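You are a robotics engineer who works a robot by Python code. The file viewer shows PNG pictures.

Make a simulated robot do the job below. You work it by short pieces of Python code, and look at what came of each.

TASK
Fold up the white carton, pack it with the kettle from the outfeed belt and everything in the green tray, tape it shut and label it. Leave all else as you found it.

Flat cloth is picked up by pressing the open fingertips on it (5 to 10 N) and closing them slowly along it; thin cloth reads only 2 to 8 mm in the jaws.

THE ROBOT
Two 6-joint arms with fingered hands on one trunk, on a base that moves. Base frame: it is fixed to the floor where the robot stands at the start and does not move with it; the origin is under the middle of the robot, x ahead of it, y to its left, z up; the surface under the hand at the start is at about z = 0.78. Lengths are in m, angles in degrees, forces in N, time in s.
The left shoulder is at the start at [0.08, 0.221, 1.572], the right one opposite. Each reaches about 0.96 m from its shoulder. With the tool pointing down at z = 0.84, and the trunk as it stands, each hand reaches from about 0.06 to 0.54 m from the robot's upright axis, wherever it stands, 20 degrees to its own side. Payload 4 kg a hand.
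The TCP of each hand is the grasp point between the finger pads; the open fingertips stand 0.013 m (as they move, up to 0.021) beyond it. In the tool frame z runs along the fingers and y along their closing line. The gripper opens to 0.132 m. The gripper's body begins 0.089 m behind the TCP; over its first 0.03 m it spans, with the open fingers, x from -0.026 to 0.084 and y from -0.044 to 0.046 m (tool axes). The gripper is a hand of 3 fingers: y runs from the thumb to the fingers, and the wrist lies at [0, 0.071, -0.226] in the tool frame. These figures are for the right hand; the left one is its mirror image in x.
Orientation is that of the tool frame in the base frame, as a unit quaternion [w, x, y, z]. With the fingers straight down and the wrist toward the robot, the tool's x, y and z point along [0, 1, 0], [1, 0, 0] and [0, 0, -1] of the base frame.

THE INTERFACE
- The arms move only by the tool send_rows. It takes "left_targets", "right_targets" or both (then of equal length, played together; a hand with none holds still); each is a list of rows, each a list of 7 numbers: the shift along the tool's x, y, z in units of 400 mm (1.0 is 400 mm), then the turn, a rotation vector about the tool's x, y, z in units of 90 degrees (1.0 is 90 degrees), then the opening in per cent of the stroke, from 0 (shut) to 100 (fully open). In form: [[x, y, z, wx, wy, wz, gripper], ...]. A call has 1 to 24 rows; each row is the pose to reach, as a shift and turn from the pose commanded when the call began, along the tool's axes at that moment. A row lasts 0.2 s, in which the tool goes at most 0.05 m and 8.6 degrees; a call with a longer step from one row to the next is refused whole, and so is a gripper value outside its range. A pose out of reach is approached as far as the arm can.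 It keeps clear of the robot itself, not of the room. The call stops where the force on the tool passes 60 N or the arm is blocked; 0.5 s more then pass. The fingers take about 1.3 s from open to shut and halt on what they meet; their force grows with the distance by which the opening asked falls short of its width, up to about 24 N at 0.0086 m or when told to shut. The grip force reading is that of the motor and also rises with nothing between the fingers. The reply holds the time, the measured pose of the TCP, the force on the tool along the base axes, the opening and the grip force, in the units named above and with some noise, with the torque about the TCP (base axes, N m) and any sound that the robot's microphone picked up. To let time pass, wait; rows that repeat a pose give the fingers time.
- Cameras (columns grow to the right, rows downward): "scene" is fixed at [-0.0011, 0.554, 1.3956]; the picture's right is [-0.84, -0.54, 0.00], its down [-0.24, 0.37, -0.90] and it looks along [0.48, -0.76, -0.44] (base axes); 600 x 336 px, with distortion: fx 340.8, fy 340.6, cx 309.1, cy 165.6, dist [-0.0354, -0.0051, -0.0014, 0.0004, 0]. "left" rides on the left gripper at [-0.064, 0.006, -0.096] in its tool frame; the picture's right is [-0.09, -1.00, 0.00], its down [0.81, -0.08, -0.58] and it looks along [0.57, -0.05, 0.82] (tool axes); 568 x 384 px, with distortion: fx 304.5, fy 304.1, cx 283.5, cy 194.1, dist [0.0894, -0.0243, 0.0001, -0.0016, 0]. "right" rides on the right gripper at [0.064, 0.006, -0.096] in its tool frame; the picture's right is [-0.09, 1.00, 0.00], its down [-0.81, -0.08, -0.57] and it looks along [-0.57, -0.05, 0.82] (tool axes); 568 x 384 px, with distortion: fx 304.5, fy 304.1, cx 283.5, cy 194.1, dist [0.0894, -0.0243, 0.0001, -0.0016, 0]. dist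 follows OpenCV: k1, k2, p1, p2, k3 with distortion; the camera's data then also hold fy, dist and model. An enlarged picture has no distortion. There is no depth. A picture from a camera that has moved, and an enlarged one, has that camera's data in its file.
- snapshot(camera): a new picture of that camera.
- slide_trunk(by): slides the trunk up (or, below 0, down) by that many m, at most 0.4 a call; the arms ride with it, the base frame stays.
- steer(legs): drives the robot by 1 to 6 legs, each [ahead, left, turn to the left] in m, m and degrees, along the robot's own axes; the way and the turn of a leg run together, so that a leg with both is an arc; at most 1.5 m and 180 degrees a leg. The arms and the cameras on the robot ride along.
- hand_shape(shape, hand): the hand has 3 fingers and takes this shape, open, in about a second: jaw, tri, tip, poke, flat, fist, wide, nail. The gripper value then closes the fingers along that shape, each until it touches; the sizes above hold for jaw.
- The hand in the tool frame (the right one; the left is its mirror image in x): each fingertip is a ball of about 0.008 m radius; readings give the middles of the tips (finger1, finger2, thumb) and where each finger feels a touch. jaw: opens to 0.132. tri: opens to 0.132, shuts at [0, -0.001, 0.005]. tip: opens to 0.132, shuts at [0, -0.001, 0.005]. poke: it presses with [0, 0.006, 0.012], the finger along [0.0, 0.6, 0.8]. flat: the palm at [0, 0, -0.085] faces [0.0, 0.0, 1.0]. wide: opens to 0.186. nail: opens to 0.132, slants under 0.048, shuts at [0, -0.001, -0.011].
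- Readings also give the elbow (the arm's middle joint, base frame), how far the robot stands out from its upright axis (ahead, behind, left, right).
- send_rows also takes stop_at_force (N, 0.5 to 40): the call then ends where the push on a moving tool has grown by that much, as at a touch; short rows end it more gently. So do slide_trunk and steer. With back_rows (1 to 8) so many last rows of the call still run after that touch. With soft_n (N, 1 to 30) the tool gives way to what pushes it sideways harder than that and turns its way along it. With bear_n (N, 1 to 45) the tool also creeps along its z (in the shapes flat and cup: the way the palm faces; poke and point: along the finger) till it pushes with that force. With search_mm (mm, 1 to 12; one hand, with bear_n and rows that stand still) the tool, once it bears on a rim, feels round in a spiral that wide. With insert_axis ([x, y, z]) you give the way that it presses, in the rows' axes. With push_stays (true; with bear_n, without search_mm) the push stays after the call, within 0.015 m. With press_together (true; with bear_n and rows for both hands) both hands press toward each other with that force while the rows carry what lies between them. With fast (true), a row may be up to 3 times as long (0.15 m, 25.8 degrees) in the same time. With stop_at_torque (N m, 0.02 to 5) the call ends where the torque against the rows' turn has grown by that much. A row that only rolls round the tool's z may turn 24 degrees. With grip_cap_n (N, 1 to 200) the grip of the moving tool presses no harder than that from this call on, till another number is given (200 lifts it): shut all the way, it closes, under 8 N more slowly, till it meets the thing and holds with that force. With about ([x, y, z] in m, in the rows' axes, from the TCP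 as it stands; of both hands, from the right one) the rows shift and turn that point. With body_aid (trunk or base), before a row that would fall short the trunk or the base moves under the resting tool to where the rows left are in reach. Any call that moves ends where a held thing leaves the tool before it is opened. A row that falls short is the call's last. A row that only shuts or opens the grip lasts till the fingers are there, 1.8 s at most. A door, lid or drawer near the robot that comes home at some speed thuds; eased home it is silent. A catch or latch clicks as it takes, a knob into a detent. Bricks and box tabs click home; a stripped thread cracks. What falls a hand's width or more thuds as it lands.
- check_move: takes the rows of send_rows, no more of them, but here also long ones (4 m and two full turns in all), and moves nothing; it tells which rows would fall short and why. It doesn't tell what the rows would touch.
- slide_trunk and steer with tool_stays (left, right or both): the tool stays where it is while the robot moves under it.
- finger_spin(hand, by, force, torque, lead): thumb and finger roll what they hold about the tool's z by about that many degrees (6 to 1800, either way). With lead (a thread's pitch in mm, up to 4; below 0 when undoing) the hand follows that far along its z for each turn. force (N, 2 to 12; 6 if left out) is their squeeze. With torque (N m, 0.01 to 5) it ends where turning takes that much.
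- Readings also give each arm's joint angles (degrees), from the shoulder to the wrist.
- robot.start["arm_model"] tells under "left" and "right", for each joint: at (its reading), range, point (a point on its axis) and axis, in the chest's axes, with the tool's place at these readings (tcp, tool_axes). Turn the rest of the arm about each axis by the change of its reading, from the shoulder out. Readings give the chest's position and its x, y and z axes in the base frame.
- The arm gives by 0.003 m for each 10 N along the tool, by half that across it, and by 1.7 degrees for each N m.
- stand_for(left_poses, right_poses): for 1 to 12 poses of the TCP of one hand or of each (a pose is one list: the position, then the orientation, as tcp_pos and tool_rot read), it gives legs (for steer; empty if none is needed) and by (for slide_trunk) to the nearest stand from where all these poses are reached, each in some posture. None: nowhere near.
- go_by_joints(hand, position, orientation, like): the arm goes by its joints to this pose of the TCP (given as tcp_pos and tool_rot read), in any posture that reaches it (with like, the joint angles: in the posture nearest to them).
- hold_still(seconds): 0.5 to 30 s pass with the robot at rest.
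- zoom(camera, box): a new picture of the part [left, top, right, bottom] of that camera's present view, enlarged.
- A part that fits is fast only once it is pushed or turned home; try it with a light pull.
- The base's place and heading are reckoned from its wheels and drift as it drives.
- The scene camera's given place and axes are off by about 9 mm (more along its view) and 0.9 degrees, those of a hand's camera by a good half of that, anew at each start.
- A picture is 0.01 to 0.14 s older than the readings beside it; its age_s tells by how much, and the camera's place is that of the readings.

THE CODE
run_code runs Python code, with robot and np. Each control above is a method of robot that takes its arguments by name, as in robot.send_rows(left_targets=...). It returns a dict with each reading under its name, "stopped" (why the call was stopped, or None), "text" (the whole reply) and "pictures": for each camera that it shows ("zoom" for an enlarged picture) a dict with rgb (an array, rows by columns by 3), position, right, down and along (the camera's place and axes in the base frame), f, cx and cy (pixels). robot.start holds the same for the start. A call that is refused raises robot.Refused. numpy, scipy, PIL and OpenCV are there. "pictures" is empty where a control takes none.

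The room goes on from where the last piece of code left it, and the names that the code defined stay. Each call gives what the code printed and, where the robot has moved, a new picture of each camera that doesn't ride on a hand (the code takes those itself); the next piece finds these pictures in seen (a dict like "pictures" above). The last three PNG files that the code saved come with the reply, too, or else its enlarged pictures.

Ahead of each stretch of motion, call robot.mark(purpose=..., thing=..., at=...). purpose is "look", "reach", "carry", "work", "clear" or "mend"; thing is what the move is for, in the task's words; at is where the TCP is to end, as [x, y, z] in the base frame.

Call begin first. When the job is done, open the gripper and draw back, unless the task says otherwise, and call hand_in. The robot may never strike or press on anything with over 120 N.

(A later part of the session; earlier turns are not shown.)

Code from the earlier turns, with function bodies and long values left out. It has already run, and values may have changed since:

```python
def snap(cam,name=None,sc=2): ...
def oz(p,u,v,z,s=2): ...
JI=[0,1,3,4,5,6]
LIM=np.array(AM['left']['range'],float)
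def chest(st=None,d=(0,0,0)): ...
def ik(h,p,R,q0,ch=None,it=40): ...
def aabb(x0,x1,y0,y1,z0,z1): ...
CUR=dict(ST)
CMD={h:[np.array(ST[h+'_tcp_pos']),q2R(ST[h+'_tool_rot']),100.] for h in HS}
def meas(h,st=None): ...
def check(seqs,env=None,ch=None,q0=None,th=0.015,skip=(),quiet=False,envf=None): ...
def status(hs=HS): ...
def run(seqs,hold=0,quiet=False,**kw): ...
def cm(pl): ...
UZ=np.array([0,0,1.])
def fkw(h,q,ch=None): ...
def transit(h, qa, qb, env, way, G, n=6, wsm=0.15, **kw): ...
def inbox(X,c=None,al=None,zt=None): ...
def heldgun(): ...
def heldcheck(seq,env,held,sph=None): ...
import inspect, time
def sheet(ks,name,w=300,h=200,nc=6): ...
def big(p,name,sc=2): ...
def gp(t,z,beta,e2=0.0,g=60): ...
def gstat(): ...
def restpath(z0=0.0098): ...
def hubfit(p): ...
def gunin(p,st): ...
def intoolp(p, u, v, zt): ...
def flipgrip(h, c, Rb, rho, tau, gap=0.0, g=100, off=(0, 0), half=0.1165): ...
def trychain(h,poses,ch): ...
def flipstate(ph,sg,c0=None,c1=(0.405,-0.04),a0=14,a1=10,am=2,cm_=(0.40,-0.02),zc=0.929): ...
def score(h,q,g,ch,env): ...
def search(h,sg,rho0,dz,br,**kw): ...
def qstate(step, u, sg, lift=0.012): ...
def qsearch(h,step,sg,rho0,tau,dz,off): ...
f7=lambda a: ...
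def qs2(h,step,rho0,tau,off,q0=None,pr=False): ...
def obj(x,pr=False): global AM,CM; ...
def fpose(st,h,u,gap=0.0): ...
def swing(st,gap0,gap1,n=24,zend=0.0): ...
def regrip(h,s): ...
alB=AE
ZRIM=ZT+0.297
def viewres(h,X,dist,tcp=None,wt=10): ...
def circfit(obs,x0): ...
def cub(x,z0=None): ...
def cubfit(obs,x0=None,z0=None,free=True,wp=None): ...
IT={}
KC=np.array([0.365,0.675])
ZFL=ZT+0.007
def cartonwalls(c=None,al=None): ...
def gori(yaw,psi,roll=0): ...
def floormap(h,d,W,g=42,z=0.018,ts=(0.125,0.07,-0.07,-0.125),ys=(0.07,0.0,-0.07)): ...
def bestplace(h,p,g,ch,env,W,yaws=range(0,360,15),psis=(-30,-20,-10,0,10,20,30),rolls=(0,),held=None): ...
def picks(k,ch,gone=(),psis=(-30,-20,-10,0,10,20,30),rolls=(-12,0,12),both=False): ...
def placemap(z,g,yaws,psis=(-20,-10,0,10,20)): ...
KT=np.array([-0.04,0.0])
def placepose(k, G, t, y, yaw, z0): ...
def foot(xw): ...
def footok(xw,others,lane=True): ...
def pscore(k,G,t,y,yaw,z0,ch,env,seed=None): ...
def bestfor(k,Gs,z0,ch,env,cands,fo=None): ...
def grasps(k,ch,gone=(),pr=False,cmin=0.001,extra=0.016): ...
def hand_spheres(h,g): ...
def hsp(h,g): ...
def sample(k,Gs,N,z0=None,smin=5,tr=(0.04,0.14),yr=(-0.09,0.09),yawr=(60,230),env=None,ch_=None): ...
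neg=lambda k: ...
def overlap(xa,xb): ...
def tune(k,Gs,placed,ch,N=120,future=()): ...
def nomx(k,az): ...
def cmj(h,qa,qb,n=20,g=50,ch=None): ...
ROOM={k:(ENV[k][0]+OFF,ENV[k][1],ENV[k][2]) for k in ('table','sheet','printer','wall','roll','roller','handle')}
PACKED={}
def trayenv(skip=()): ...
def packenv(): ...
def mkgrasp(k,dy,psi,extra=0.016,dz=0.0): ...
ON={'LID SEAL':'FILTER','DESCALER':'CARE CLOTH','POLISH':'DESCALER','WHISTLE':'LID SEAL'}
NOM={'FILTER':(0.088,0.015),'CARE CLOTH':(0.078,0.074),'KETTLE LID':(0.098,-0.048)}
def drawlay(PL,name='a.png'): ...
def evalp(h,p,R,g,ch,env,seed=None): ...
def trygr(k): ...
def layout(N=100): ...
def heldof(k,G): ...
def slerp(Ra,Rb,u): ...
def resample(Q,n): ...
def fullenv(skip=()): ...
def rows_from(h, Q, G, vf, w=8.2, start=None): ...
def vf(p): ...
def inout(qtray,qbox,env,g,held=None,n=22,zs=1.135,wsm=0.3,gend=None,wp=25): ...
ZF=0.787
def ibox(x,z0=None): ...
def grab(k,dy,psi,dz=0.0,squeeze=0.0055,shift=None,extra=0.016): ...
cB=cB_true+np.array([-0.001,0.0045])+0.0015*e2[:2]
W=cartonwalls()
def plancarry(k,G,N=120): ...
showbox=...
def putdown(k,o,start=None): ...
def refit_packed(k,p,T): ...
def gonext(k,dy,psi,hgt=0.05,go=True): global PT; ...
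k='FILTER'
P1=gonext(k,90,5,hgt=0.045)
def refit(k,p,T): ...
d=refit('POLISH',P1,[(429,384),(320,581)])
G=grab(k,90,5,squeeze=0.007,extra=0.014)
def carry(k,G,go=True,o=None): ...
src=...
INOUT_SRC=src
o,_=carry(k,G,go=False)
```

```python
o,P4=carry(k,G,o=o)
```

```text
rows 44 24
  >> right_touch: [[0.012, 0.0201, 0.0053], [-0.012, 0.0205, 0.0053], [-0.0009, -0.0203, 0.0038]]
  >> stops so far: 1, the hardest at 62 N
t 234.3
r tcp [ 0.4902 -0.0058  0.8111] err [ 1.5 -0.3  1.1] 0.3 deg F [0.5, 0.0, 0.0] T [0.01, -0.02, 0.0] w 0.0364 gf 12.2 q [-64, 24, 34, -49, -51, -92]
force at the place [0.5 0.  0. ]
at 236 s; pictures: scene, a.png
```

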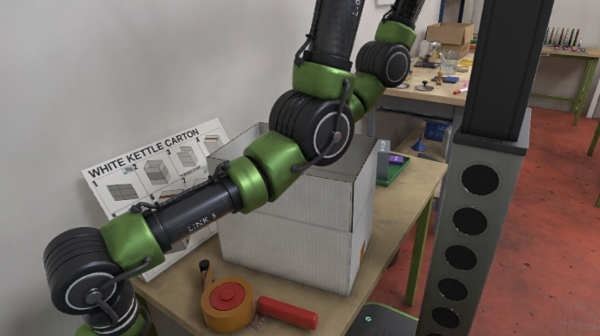

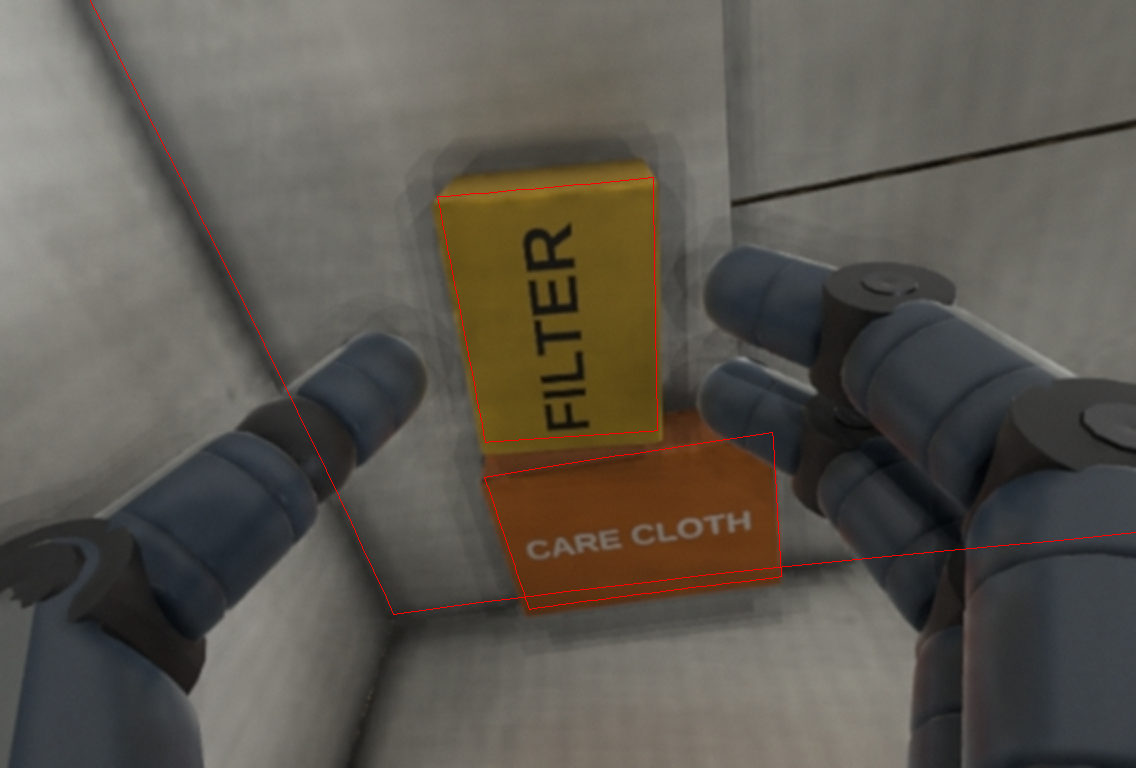

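```python
refit_packed(k,P4,[(437,201),(659,180),(662,441),(483,455)])
k='DESCALER'
for psi in (-10,-5,0):
    G=mkgrasp(k,180,psi); o=tune(k,[G],dict(PACKED),chest(CUR),80,[nomx('KETTLE LID',0)]); print(psi,round(G['m']),round(G['c'],3),round(o['s'],1),round(o['t'],3),round(o['y'],3),round(o['yaw']))
P1=gonext(k,180,-5)
```

```text
FILTER shift [-0.0003  0.0019  0.    ] now [0.0887 0.0148]
-10 14 0.03 10.4 0.084 0.074 172
-5 20 0.03 13.2 0.078 0.073 182
0 23 0.03 6.2 0.078 0.072 192
right 25 rows; margin (np.float64(7.8), 'J6', 12) ikerr 0.0001 dq 10 end [25, 1, 75, -13, -37, -153] {'wF': (0.016, 'thumb', 0), 'wL': (0.015, 'wrist', 1)}
  >> stops so far: 1, the hardest at 62 N
t 242.4
r tcp [ 0.6141 -0.5987  0.8588] err [ 0.2 -2.4  2.3] 0.3 deg F [0.1, -0.7, 1.0] T [0.04, -0.05, -0.01] w 0.0964 gf 0.0 q [26, 0, 76, -13, -38, -153]
at 242 s; pictures: scene, b.png, a.png
```

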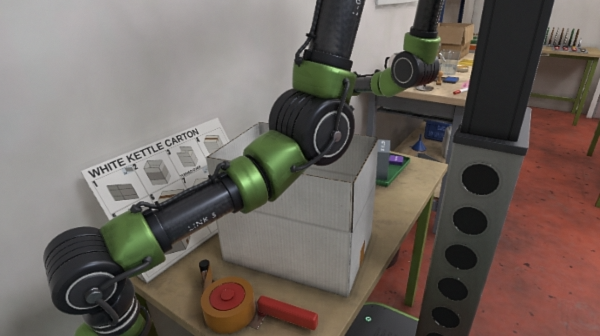

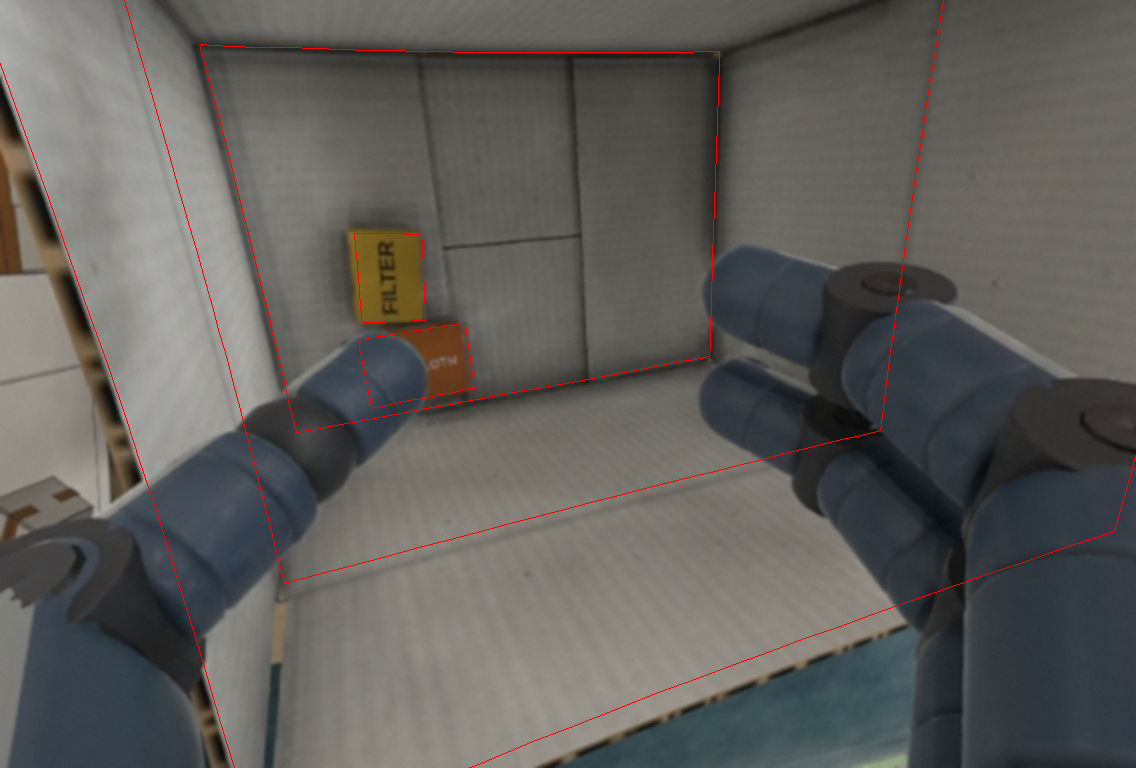

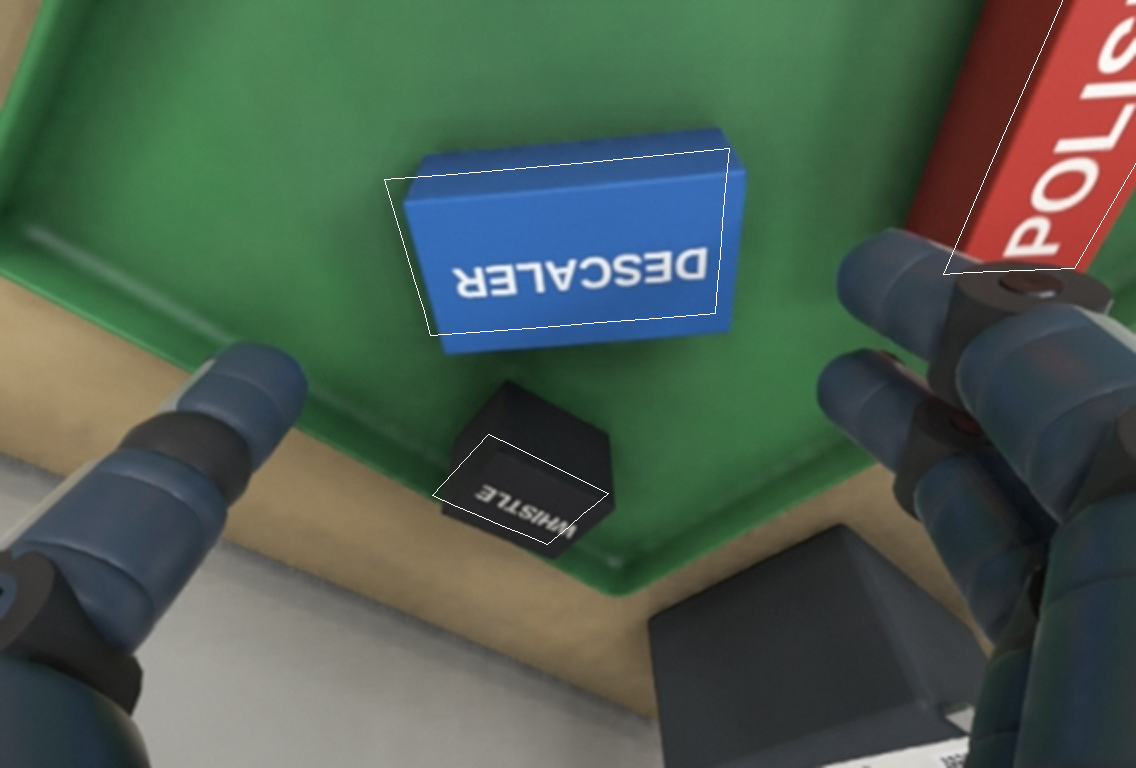

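```python
refit(k,P1,[(404,203),(745,171),(729,331),(446,354)])
G=grab(k,180,-5,squeeze=0.0065); print('touch',CUR['right_touch'],CUR['right_grip_force'])
if CUR['right_grip_force']>4: o,_=carry(k,G,go=False)
```

```text
DESCALER shift [0.0015 0.0063] 0.3
  >> left_mean force: [-0.1, 0.27, 0.13]
  >> right_mean force: [-0.15, 0.03, 0.02]
  >> right_touch: [[0.0123, 0.0381, 0.0052], [-0.0112, 0.0374, 0.0061], [0.0007, -0.0366, 0.0039]]
  >> stops so far: 1, the hardest at 62 N
t 245.2
r tcp [ 0.6137 -0.5909  0.8066] err [-1.7 -0.9  0.1] 0.3 deg F [-0.2, -0.3, -0.2] T [0.06, 0.03, -0.01] w 0.0709 gf 8.7 q [24, 4, 63, -17, -28, -147]
touch [[0.0123, 0.0381, 0.0052], [-0.0112, 0.0374, 0.0061], [0.0007, -0.0366, 0.0039]] 8.7
place 13.4 0.08 0.07 180 [-66, 22, 41, -45, -44, -94]
right 30 rows; margin (np.float64(7.8), 'J6', 14) ikerr 0.0000 dq 9 end [-66, 22, 42, -45, -44, -95] {'table': (0.017, 'tip', 0), 'wF': (0.02, 'thumb', 25), 'wL': (0.011, 'wrist', 26), 'wR': (0.015, 'fore', 29), 'CARE CLOTH': (0.01, 'tip', 29)}
held {'wF': (0.035, 12), 'wN': (0.184, 18), 'wL': (0.02, 25), 'wR': (0.034, 12), 'WHISTLE': (0.018, 0), 'POLISH': (0.041, 0), 'KETTLE LID': (0.166, 1), 'LID SEAL': (0.219, 0), 'CARE CLOTH': (0.018, 25), 'FILTER': (0.015, 25)}
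rows 30 18
at 245 s; pictures: scene
```

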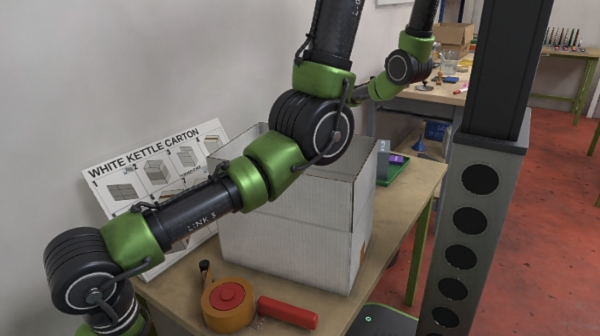

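```python
o,P4=carry(k,G,o=o)
```

```text
rows 30 18
  >> right_touch: [[0.0119, 0.0366, 0.0052], [-0.0107, 0.037, 0.0054], [-0.0006, -0.0385, 0.0036]]
  >> stops so far: 1, the hardest at 62 N
t 252.5
r tcp [0.4707 0.0459 0.8268] err [ 0.8 -2.6 -0.9] 0.2 deg F [-0.6, -0.3, 3.2] T [0.01, 0.03, 0.0] w 0.07 gf 6.9 q [-66, 21, 43, -44, -45, -95]
force at the place [-0.6 -0.3  3.2]
at 254 s; pictures: scene, a.png
```

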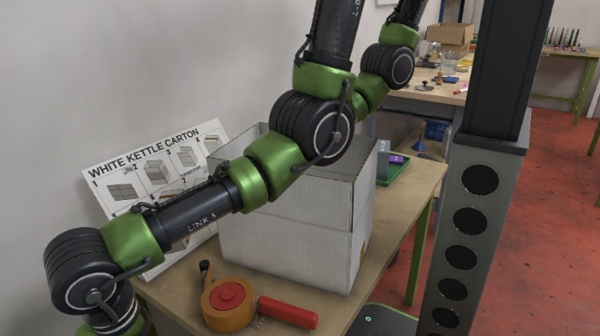

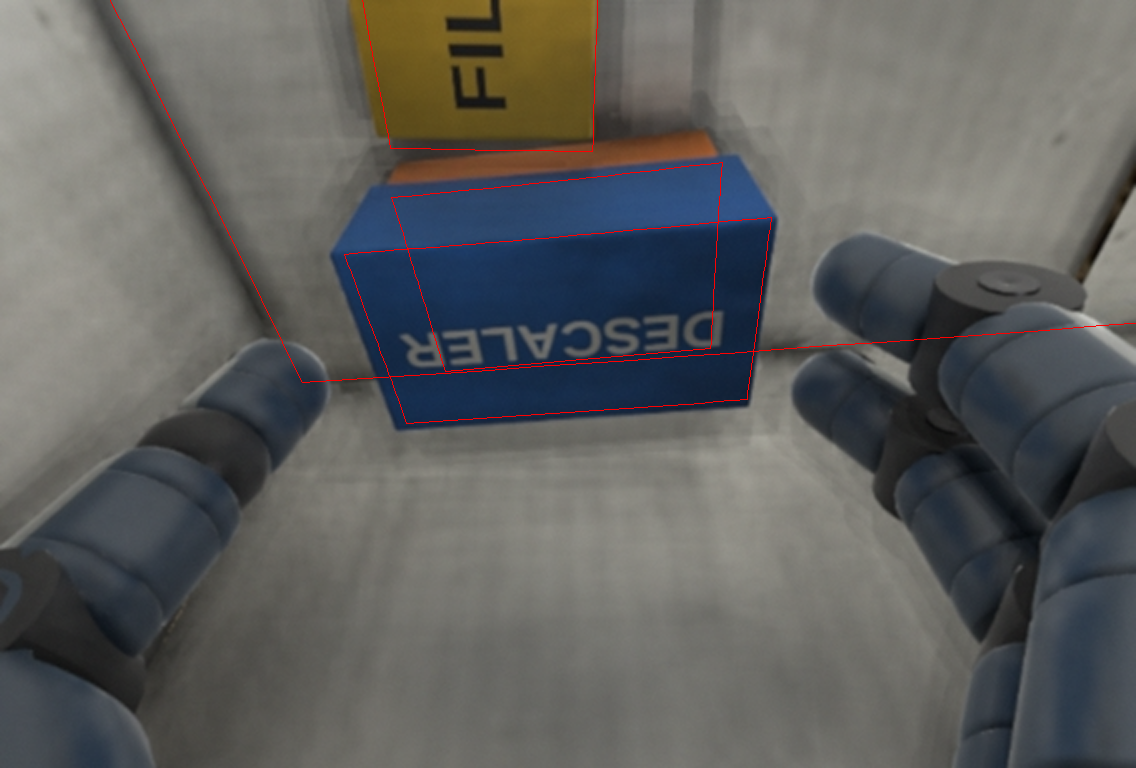

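```python
ZFL+=0.002
for o_ in PACKED.values(): o_['z0']+=0.002
refit_packed(k,P4,[(332,255),(777,216),(750,406),(397,431)])
k='POLISH'; IT[k][:2]+=[0.0005,0.002]; P1=gonext(k,180,-10)
```

```text
DESCALER shift [ 0.0007 -0.0003  0.    ] now [0.0802 0.0698]
right 25 rows; margin (np.float64(7.9), 'J6', 11) ikerr 0.0001 dq 8 end [9, -4, 80, -36, -96, -46] {'wF': (0.019, 'thumb', 0), 'wL': (0.012, 'wrist', 0)}
  >> stops so far: 1, the hardest at 62 N
t 260.5
r tcp [ 0.5198 -0.5385  0.8587] err [ 0.2 -2.4  1.7] 0.3 deg F [-0.1, 0.6, -0.4] T [0.05, -0.04, 0.03] w 0.1021 gf 0.1 q [9, -5, 82, -36, -96, -47]
at 261 s; pictures: scene, b.png, a.png
```

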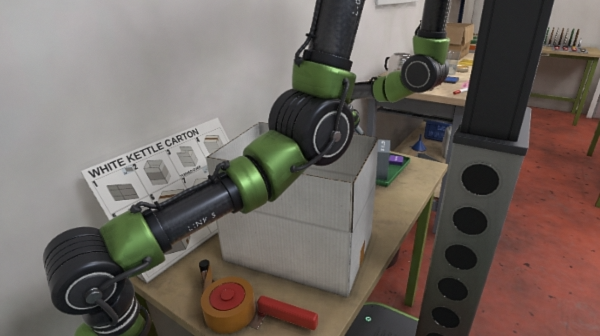

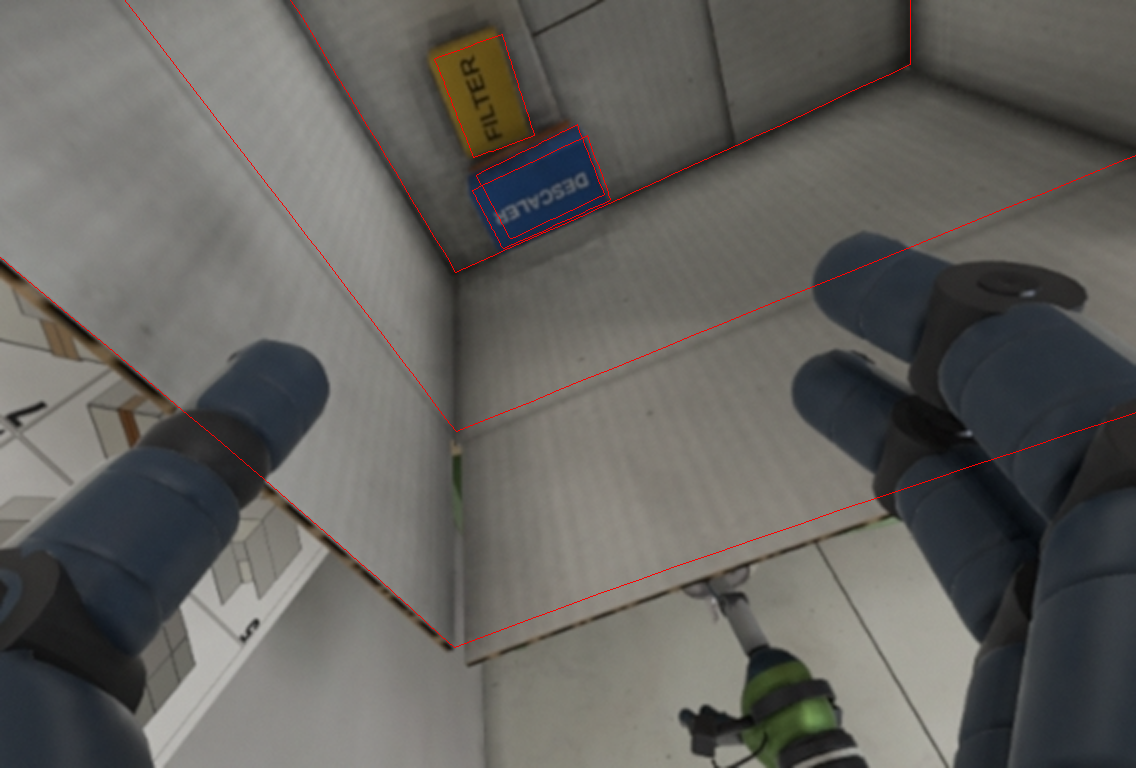

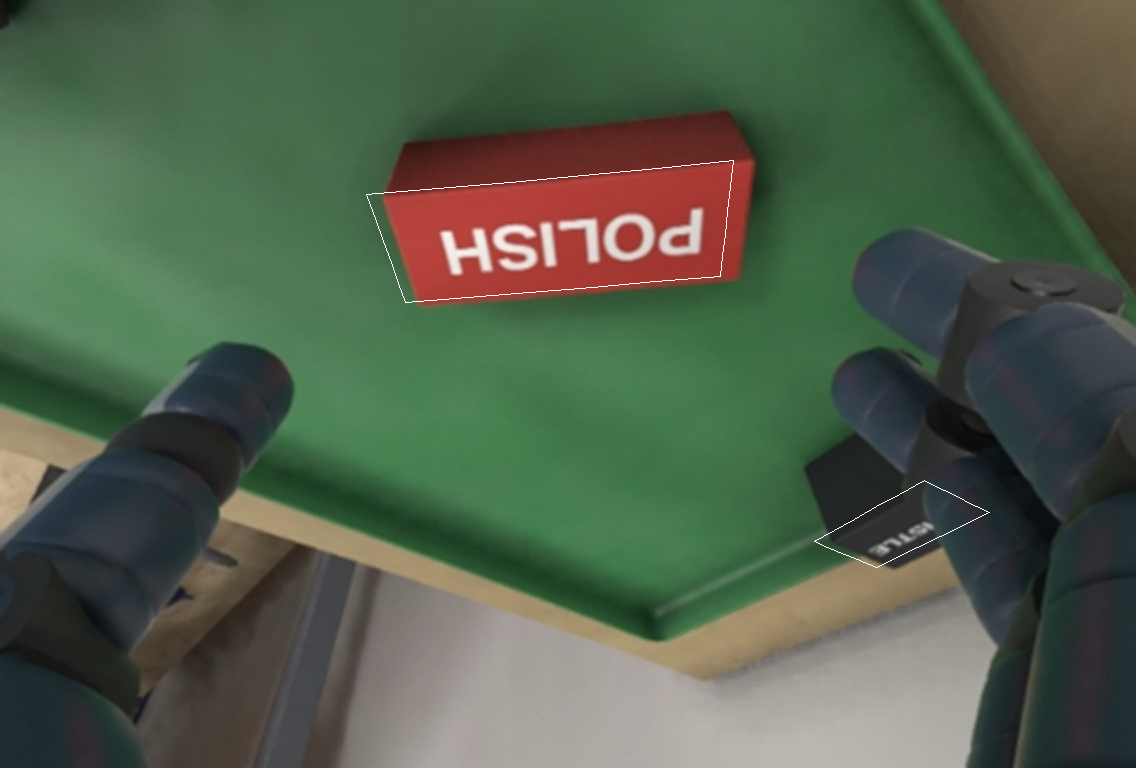

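```python
refit(k,P1,[(384,195),(755,159),(739,279),(421,306)]); IT['WHISTLE'][:2]+=[0.001,0.005]
CMD['right'][0]=CMD['right'][0]+0.5*(meas('right')[0]-CMD['right'][0])
G=grab(k,180,-10,squeeze=0.0065); print('touch',CUR['right_touch'],CUR['right_grip_force']); P2=snap('right','a.png')
if CUR['right_grip_force']>4: o,_=carry(k,G,go=False)
```

```text
POLISH shift [0.0036 0.0022] 0.2
  >> left_mean force: [0.12, -0.05, 0.06]
  >> right_mean force: [0.0, 0.11, -0.02]
  >> right_touch: [[0.0121, 0.0404, 0.0053], [-0.012, 0.0396, 0.0053], [0.0006, -0.0402, 0.004]]
  >> stops so far: 1, the hardest at 62 N
t 263.2
r tcp [ 0.5243 -0.5335  0.8065] err [ 1.1  0.4 -0.5] 0.2 deg F [0.1, 0.4, 0.9] T [0.02, 0.04, -0.04] w 0.075 gf 6.2 q [9, -1, 68, -36, -88, -40]
touch [[0.0121, 0.0404, 0.0053], [-0.012, 0.0396, 0.0053], [0.0006, -0.0402, 0.004]] 6.2
place 13.4 0.081 0.074 176 [-65, 16, 55, -40, -48, -96]
right 29 rows; margin (np.float64(7.9), 'J6', 9) ikerr 0.0002 dq 7 end [-65, 16, 56, -40, -49, -96] {'table': (0.017, 'tip', 0), 't0': (0.022, 'tip', 0), 'wF': (0.02, 'thumb', 26), 'wL': (0.016, 'tip', 26), 'wR': (0.015, 'fore', 28), 'DESCALER': (0.009, 'tip', 28)}
held {'wF': (0.039, 16), 'wN': (0.187, 19), 'wL': (0.02, 24), 'wR': (0.035, 12), 'WHISTLE': (0.112, 0), 'KETTLE LID': (0.09, 0), 'LID SEAL': (0.153, 0), 'CARE CLOTH': (0.046, 24), 'FILTER': (0.045, 24), 'DESCALER': (0.018, 24)}
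rows 29 19
at 263 s; pictures: scene, a.png
```

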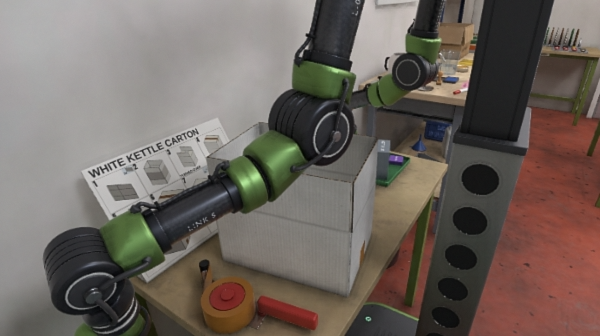

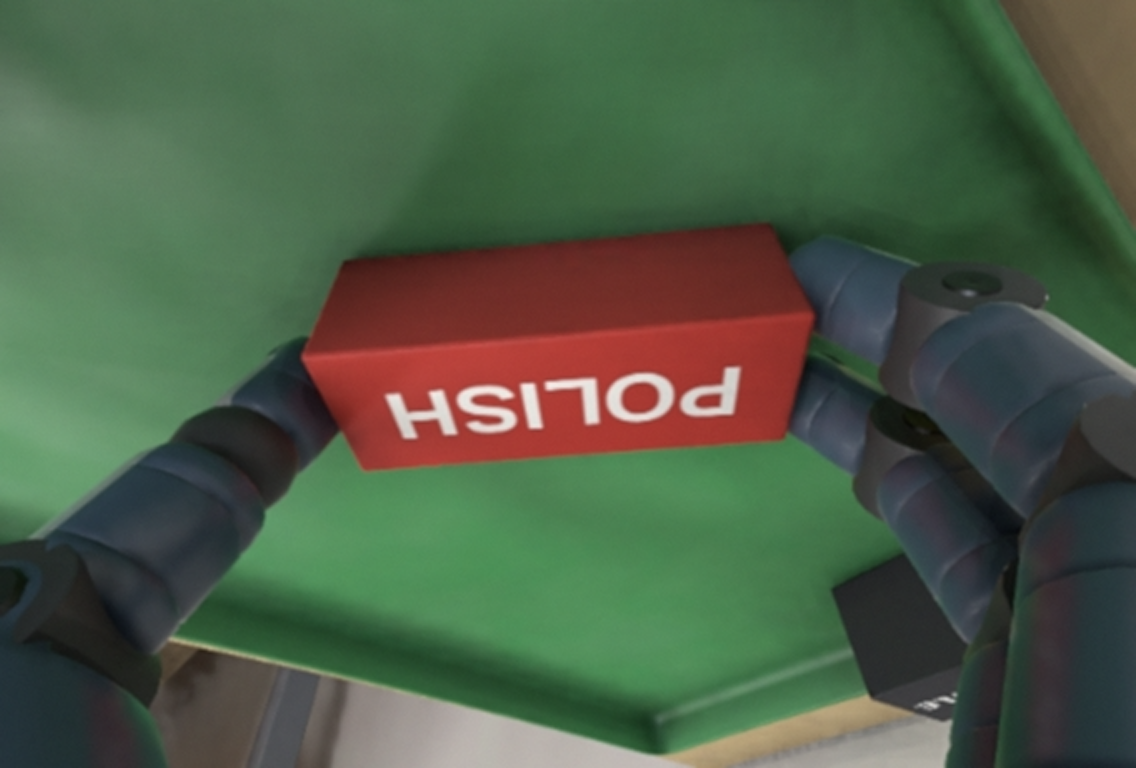

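```python
o['seq']=[(p,R,g-1.0) for p,R,g in o['seq']]
o,P4=carry(k,G,o=o)
k2='KETTLE LID'
for dy,psi in [(270,-18),(270,-10),(270,-5),(270,0),(0,-10),(0,0)]:
    try: G2=mkgrasp(k2,dy,psi)
    except TypeError: continue
    for rep in range(2):
        o2=tune(k2,[G2],dict(PACKED),chest(CUR),160,[np.r_[PACKED['FILTER']['xw'][:3],0.053,0.053,0.015]]); print(dy,psi,round(G2['m']),round(o2['s'],1),round(o2['t'],3),round(o2['y'],3),round(o2['yaw']),None if o2['q'] is None else o2['q'][JI].round())
```

```text
rows 29 19
  >> right_touch: [[0.0116, 0.0403, 0.005], [-0.012, 0.0397, 0.0061], [0.0002, -0.0395, 0.0041]]
  >> stops so far: 1, the hardest at 62 N
t 270.2
r tcp [0.4726 0.0528 0.8589] err [2.3 0.9 0.2] 0.1 deg F [-0.2, -0.1, -0.7] T [0.01, 0.05, 0.01] w 0.0749 gf 9.5 q [-66, 16, 56, -40, -49, -96]
force at the place [-0.2 -0.1 -0.7]
270 -18 12 9.3 0.096 -0.044 82 [ -62.   17.   57.  -32. -103.  -22.]
270 -18 12 9.2 0.1 -0.044 84 [ -62.   17.   57.  -34. -101.  -24.]
270 -10 11 8.6 0.099 -0.044 85 [ -59.   20.   54.  -30. -102.  -32.]
270 -10 11 8.9 0.097 -0.043 85 [ -59.   20.   54.  -30. -103.  -31.]
270 -5 10 8.5 0.099 -0.043 84 [ -57.   22.   51.  -27. -103.  -35.]
270 -5 10 8.2 0.101 -0.044 86 [ -57.   22.   51.  -27. -103.  -36.]
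270 0 8 8.0 0.097 -0.044 85 [ -55.   25.   47.  -25. -103.  -38.]
270 0 8 8.3 0.097 -0.043 85 [ -56.   25.   47.  -25. -103.  -38.]
0 -10 25 -9.7 0.095 -0.045 171 [ -54.    1.   79.  -33.  -52. -110.]
0 -10 25 -9.1 0.089 -0.06 161 [-55.  -0.  81. -37. -58. -99.]
0 0 33 -7.7 0.094 -0.06 179 [ -55.    3.   77.  -34.  -55. -120.]
0 0 33 -8.2 0.094 -0.06 174 [ -56.    4.   77.  -36.  -58. -115.]
at 272 s; pictures: scene, a.png
```

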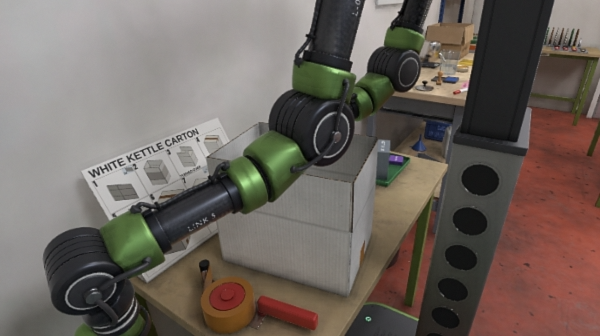

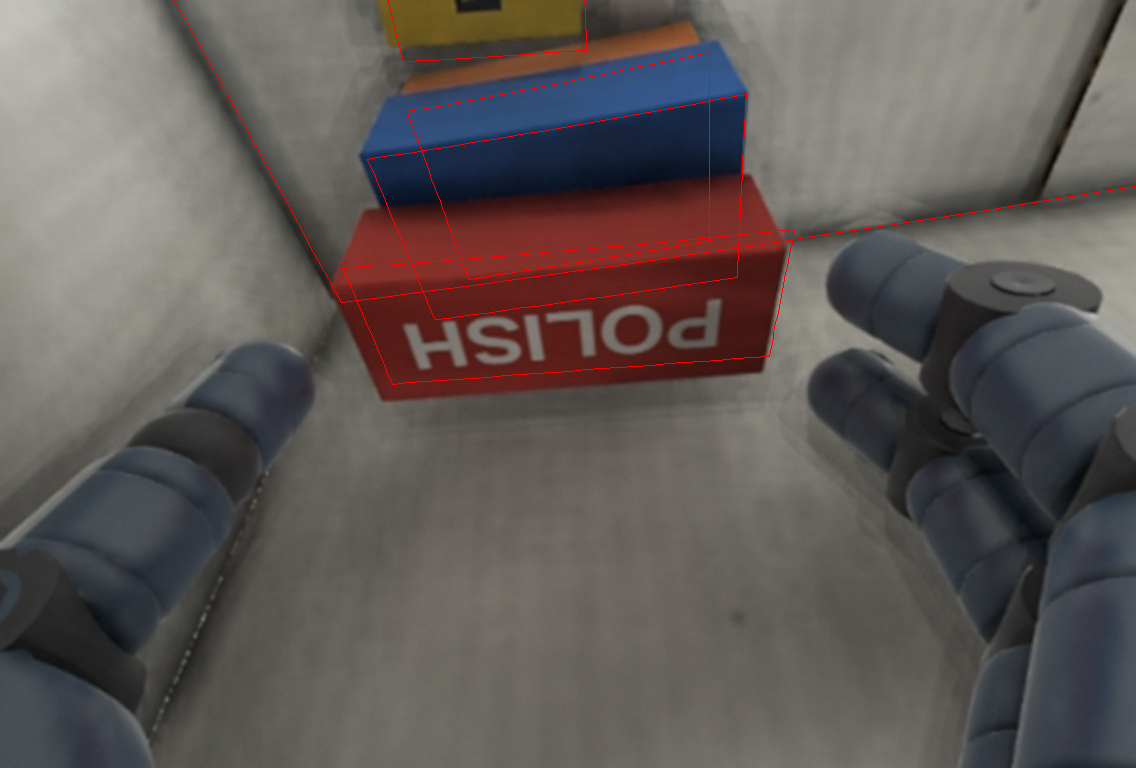

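```python
refit_packed(k,P4,[(333,287),(785,248),(763,372),(382,401)])
k='KETTLE LID'
exec(INOUT_SRC.replace("P[2]>1.095","P[2]>zs-0.055"))
def plancarry(k,G,N=120,zs=1.15,fut=None,**kw):
    fut=fut if fut is not None else [nomx(j,0) for j in ('CARE CLOTH','KETTLE LID') if j not in PACKED and j!=k and ON.get(k)!=j]
    o=tune(k,[G],dict(PACKED),chest(CUR),N,fut); ch=chest(CUR)
    print('place',round(o['s'],1),round(o['t'],3),round(o['y'],3),round(o['yaw']),o['q'][JI].round().astype(int).tolist())
    pp,Rp,_=placepose(k,G,o['t'],o['y'],o['yaw'],o['z0']); o['p'],o['R']=pp,Rp
    qb=ik('right',pp+UZ*0.02,Rp,o['q'],ch)[0]; qa=ik('right',G['p']+UZ*0.03,G['R'],G['q'],ch)[0]
    o['HD']=HD=heldof(k,G); env=fullenv([k]); Q,Gs=inout(qa,qb,env,G['gh'],HD,zs=zs,**kw); o['Q']=Q
    dzv=max(0,G['p'][2]-0.806)
    seq=[(G['p']+UZ*0.006,G['R'],G['gh']),(G['p']+UZ*0.03,G['R'],G['gh'])]+rows_from('right',Q,Gs,lambda p:vf(p-UZ*dzv))
    seq[-1]=(pp+UZ*0.02,Rp,G['gh']); seq+=[(pp+UZ*0.009,Rp,G['gh']),(pp+UZ*0.002,Rp,G['gh'])]
    check({'right':seq},env=env,th=0.025,q0={'right':G['q']}); heldcheck(seq[2:-2],{j:b for j,b in env.items() if j in W or j in IT},HD)
    ins=[i for i,s in enumerate(seq) if inbox(s[0])[0][1]>-0.05]; o['seq']=seq; o['cut']=ins[0]+1; return o
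FUTL=[np.r_[PACKED['FILTER']['xw'][:3],0.053,0.053,0.015]]
G=mkgrasp(k,270,-18); G['gh']=(G['w']-0.007)/0.132*100; print(G['q'][JI].round())
o=plancarry(k,G,200,zs=1.22,fut=FUTL,wp=15,n=30)
for q in o['Q']: print(q[JI].round().astype(int),inbox(fkw('right',q)[0],zt=ZRIM)[0].round(3))
```

```text
POLISH shift [0.0017 0.0043 0.    ] now [0.083 0.078]
[  12.  -25.   99.  -33. -103.  -24.]
place 8.4 0.093 -0.048 76 [-62, 18, 55, -30, -105, -17]
right 36 rows; margin (np.float64(6.5), 'J6', 33) ikerr 0.0001 dq 9 end [-62, 18, 55, -30, -105, -17] {'column': (0.013, 'elbow', 1), 'wR': (0.013, 'thumb', 33), 'wL': (0.021, 'wrist', 35)}
arms 0.047 ('elbow/wrist', 27)
held {'wF': (-0.001, 20), 'wN': (0.159, 24), 'wL': (0.001, 20), 'wR': (0.026, 31), 'WHISTLE': (0.201, 3), 'LID SEAL': (0.051, 0), 'CARE CLOTH': (0.044, 29), 'FILTER': (0.004, 31), 'DESCALER': (0.025, 28), 'POLISH': (0.014, 27)}
[  12  -26  106  -34 -107  -26] [-0.125 -0.486 -0.172]
[   8  -26  108  -34 -107  -32] [-0.105 -0.475 -0.16 ]
[   5  -26  111  -34 -107  -38] [-0.087 -0.461 -0.148]
[   1  -26  113  -35 -107  -44] [-0.071 -0.446 -0.135]
[  -3  -26  116  -35 -107  -50] [-0.055 -0.429 -0.122]
[  -6  -25  118  -35 -107  -55] [-0.04  -0.412 -0.107]
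[ -10  -24  121  -35 -107  -60] [-0.023 -0.392 -0.091]
[ -14  -23  123  -34 -107  -65] [-0.005 -0.371 -0.074]
[ -18  -21  125  -34 -107  -70] [ 0.013 -0.349 -0.055]
[ -22  -20  127  -34 -107  -74] [ 0.031 -0.325 -0.034]
[ -25  -17  129  -35 -107  -77] [ 0.049 -0.301 -0.013]
[ -29  -15  130  -35 -107  -81] [ 0.066 -0.277  0.01 ]
[ -32  -12  132  -36 -107  -83] [ 0.082 -0.252  0.035]
[ -36   -9  133  -37 -107  -85] [ 0.098 -0.228  0.061]
[ -39   -6  134  -39 -107  -87] [ 0.113 -0.205  0.09 ]
[ -42   -2  135  -41 -107  -88] [ 0.129 -0.181  0.122]
[ -45    1  135  -41 -107  -88] [ 0.134 -0.147  0.144]
[ -49    3  134  -40 -107  -89] [ 0.13  -0.111  0.148]
[ -52    4  132  -39 -107  -88] [ 0.121 -0.075  0.147]
[ -55    6  129  -38 -107  -88] [ 0.111 -0.048  0.138]
[ -58    7  126  -38 -107  -86] [ 0.103 -0.022  0.131]
[ -61    8  123  -38 -107  -84] [0.099 0.002 0.126]
[ -63   10  121  -38 -106  -81] [0.098 0.025 0.125]
[ -64   11  117  -39 -106  -78] [0.099 0.038 0.113]
[ -65   12  114  -40 -105  -73] [0.109 0.056 0.114]
[ -66    8  105  -38 -107  -72] [0.068 0.018 0.004]
[ -66    9   98  -36 -107  -64] [ 0.065  0.021 -0.036]
[ -66   10   90  -34 -107  -56] [ 0.065  0.023 -0.07 ]
[ -66   12   83  -33 -107  -47] [ 0.072  0.021 -0.097]
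[ -64   13   76  -32 -107  -38] [ 0.081  0.003 -0.129]
[ -63   15   68  -31 -107  -29] [ 0.089 -0.019 -0.156]
[ -62   17   61  -30 -109  -19] [ 0.092 -0.048 -0.178]
at 272 s; pictures: none, as the robot has not moved
```

```python
import inspect
np.set_printoptions(precision=4,suppress=True,linewidth=160)
print('IT',IT);print('PACKED',PACKED);print('ON',ON);print('NOM',NOM);print('FUTL',FUTL);print('KT',KT,'KC',KC)
print('ROOM',ROOM)
print(cB,alB,ZFL,ZRIM,ZF)
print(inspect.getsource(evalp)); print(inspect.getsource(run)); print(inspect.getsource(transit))
```

```text
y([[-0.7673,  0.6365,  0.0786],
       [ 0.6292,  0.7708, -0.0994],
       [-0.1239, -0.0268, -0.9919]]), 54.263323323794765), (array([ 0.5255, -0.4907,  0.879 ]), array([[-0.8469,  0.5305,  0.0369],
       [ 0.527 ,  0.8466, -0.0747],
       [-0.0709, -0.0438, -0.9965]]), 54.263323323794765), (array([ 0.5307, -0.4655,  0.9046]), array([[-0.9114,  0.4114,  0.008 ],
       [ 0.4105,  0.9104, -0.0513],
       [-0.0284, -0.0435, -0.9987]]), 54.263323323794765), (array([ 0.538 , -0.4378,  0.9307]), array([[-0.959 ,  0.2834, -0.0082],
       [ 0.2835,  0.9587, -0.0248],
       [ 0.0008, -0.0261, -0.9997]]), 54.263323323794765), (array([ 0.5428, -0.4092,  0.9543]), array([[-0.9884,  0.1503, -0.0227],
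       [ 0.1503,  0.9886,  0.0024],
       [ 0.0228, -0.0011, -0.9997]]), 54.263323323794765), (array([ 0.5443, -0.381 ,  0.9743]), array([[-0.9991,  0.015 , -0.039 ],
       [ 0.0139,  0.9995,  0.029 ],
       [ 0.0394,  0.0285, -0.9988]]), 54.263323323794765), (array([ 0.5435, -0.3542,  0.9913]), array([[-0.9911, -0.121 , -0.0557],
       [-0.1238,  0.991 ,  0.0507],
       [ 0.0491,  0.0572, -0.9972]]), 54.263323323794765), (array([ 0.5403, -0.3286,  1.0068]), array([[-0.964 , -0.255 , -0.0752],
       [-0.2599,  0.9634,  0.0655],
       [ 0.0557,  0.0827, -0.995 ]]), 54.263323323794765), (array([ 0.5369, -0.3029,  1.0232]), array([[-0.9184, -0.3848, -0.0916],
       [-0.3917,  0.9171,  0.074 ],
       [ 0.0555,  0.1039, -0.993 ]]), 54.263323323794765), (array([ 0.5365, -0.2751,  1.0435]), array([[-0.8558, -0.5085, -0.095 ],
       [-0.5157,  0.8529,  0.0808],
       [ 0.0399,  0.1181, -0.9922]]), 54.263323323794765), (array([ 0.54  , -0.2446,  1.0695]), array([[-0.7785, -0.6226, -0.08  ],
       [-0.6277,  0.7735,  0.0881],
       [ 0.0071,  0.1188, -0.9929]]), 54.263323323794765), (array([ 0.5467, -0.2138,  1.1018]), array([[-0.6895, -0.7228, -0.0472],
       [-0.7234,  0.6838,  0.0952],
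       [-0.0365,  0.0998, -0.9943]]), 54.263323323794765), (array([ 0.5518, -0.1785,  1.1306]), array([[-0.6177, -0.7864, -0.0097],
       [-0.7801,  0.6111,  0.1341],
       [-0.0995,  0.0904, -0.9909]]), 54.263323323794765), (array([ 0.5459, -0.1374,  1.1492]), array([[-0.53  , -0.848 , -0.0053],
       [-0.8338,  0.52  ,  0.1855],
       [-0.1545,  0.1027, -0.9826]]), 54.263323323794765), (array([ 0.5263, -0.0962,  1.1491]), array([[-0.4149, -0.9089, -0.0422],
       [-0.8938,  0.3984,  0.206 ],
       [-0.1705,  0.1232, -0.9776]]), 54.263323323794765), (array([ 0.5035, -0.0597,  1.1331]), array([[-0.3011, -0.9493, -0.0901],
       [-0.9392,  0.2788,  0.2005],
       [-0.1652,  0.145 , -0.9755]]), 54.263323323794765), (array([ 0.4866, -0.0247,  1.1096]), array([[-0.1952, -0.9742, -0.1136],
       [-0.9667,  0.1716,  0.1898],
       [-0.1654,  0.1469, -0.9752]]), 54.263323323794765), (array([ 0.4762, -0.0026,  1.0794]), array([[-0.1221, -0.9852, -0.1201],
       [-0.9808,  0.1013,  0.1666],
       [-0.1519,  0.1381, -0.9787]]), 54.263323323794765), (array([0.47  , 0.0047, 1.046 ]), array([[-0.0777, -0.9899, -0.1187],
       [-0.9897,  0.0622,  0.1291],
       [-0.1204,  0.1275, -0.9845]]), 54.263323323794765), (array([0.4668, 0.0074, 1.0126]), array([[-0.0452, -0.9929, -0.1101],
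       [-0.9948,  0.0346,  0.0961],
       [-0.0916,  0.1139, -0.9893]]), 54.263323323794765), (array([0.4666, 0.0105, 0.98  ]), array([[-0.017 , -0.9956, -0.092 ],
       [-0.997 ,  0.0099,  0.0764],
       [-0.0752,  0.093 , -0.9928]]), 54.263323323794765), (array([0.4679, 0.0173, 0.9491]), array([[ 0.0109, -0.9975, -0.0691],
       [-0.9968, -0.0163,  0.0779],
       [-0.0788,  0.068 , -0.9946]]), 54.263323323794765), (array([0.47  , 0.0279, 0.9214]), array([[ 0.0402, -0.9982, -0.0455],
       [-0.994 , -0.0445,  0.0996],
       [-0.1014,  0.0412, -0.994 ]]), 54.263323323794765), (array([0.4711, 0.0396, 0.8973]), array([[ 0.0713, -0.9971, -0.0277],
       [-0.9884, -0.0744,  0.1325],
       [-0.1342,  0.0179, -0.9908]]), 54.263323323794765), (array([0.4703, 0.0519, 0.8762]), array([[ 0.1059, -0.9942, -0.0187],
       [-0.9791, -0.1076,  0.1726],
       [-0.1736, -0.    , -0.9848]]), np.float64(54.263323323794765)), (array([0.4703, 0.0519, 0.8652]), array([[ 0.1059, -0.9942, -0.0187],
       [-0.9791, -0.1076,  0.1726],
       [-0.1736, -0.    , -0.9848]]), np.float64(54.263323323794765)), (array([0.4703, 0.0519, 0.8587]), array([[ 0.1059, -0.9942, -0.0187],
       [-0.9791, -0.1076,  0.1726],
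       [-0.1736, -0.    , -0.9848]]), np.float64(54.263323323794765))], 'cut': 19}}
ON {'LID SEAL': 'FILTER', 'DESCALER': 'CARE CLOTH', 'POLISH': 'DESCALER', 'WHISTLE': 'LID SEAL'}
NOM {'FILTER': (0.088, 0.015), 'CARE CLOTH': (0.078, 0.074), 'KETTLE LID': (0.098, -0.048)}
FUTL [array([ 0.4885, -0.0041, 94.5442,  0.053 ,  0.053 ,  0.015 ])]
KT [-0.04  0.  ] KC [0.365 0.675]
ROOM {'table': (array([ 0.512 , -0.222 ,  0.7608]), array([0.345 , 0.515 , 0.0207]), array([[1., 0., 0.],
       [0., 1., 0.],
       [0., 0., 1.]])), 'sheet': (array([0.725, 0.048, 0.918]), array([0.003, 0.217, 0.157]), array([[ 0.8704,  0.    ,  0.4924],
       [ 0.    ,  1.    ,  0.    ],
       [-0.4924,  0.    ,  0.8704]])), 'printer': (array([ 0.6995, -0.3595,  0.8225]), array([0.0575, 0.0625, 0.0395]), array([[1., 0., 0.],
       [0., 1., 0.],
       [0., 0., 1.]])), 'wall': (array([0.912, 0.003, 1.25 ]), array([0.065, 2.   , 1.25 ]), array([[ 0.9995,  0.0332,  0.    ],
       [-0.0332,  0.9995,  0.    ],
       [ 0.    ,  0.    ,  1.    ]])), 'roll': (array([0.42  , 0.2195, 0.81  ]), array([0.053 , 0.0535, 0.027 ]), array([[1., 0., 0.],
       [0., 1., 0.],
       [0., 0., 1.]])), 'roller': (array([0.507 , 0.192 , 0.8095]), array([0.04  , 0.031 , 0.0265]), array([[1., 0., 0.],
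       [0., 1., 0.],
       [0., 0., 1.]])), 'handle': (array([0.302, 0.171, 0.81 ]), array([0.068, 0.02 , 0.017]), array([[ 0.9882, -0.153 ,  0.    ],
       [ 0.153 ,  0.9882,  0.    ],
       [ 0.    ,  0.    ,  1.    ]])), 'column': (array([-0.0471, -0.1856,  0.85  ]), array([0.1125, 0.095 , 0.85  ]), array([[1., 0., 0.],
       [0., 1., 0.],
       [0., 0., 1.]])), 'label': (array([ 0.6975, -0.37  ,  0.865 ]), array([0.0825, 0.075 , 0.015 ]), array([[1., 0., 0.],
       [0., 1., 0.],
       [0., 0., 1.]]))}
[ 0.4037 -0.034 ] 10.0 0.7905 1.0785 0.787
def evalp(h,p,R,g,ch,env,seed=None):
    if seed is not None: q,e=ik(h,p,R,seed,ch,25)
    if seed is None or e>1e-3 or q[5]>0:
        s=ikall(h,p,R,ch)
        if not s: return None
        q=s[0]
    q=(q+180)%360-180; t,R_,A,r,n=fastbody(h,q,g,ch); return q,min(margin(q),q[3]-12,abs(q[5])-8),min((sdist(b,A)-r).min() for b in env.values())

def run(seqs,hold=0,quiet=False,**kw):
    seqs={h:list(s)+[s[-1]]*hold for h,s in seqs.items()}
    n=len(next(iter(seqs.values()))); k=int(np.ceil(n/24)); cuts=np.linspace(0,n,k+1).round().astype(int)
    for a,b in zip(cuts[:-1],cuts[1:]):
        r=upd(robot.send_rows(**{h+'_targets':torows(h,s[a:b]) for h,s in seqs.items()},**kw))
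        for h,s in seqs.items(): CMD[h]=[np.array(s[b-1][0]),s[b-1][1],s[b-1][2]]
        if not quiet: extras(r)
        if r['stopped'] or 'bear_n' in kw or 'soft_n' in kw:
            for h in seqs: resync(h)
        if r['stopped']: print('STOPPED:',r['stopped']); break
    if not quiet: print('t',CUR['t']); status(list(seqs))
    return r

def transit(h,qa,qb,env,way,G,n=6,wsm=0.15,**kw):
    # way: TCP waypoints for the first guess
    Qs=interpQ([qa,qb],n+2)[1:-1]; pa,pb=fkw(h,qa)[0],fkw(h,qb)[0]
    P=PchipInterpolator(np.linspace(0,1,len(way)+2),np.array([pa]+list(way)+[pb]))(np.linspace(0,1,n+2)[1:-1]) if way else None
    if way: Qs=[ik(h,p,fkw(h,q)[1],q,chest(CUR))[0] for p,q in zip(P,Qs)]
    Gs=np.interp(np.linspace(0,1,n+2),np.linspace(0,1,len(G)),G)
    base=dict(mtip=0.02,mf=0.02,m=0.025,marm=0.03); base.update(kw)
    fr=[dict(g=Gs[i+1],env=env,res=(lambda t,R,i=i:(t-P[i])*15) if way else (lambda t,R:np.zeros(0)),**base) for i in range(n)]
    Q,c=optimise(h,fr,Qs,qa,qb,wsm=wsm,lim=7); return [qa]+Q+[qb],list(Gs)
at 272 s; pictures: none, as the robot has not moved
```

```python
for k,v in IT.items(): print(k,v)
for k,o in PACKED.items(): print(k,o['t'],o['y'],o['yaw'],o['z0'],o['xw'])
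print(LIM, JI)
ps=snap('scene'); pr=snap('right'); pl_=snap('left')
big(ps,'a.png') if False else None
```

```text
WHISTLE [  0.6858  -0.5471 -84.5537   0.0446   0.0338   0.0338]
FILTER [   0.5985   -0.5082 -100.7969    0.0546    0.0391    0.0222]
DESCALER [  0.6157  -0.5896 -42.9552   0.0741   0.0413   0.0285]
POLISH [   0.5238   -0.5345 -136.3808    0.0794    0.0293    0.0267]
CARE CLOTH [  0.5172  -0.6378 178.6727   0.0696   0.0475   0.0172]
KETTLE LID [  0.3657  -0.5362 108.9      0.1103   0.0492   0.1095]
LID SEAL [  0.3443  -0.65   104.3      0.052    0.0515   0.015 ]
CARE CLOTH 0.07972898238259778 0.07471070380678167 181.12825855628844 0.7905 [ 0.4693  0.0534 11.1283  0.0696  0.0475  0.0172]
FILTER 0.08866420118432594 0.014772875127822282 174.5441775744871 0.7905 [ 0.4885 -0.0041 94.5442  0.0546  0.0391  0.0222]
DESCALER 0.08021093372013502 0.06976045679572879 180.29612134196657 0.8076565734139622 [ 0.4706  0.0486 10.2961  0.0741  0.0413  0.0285]
POLISH 0.08296965958010417 0.07795430174502242 176.17480039787839 0.836167628031718 [0.4719 0.0572 6.1748 0.0794 0.0293 0.0267]
[[-107.  107.]
 [ -66.  124.]
 [   0.    0.]
 [   2.  147.]
 [-164.  164.]
 [-115.  115.]
 [-172.  172.]] [0, 1, 3, 4, 5, 6]
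at 272 s; pictures: none, as the robot has not moved
```

```python
big(ps,'a.png'); showbox(pr,'b.png'); big(pl_,'c.png'); status()
```

```text
l tcp [0.424  0.5005 0.8972] err [-0.7  0.7 -0.3] 0.2 deg F [-1.1, -0.3, 0.7] T [0.0, -0.01, -0.01] w 0.1314 gf 0.0 q [70, 11, 71, 7, -87, -6]
r tcp [0.4717 0.0525 0.8754] err [ 1.4  0.6 -0.8] 0.2 deg F [-0.8, -0.1, -0.5] T [-0.01, 0.02, -0.04] w 0.0928 gf 0.1 q [-66, 14, 61, -38, -52, -99]
at 272 s; pictures: a.png, b.png, c.png
```

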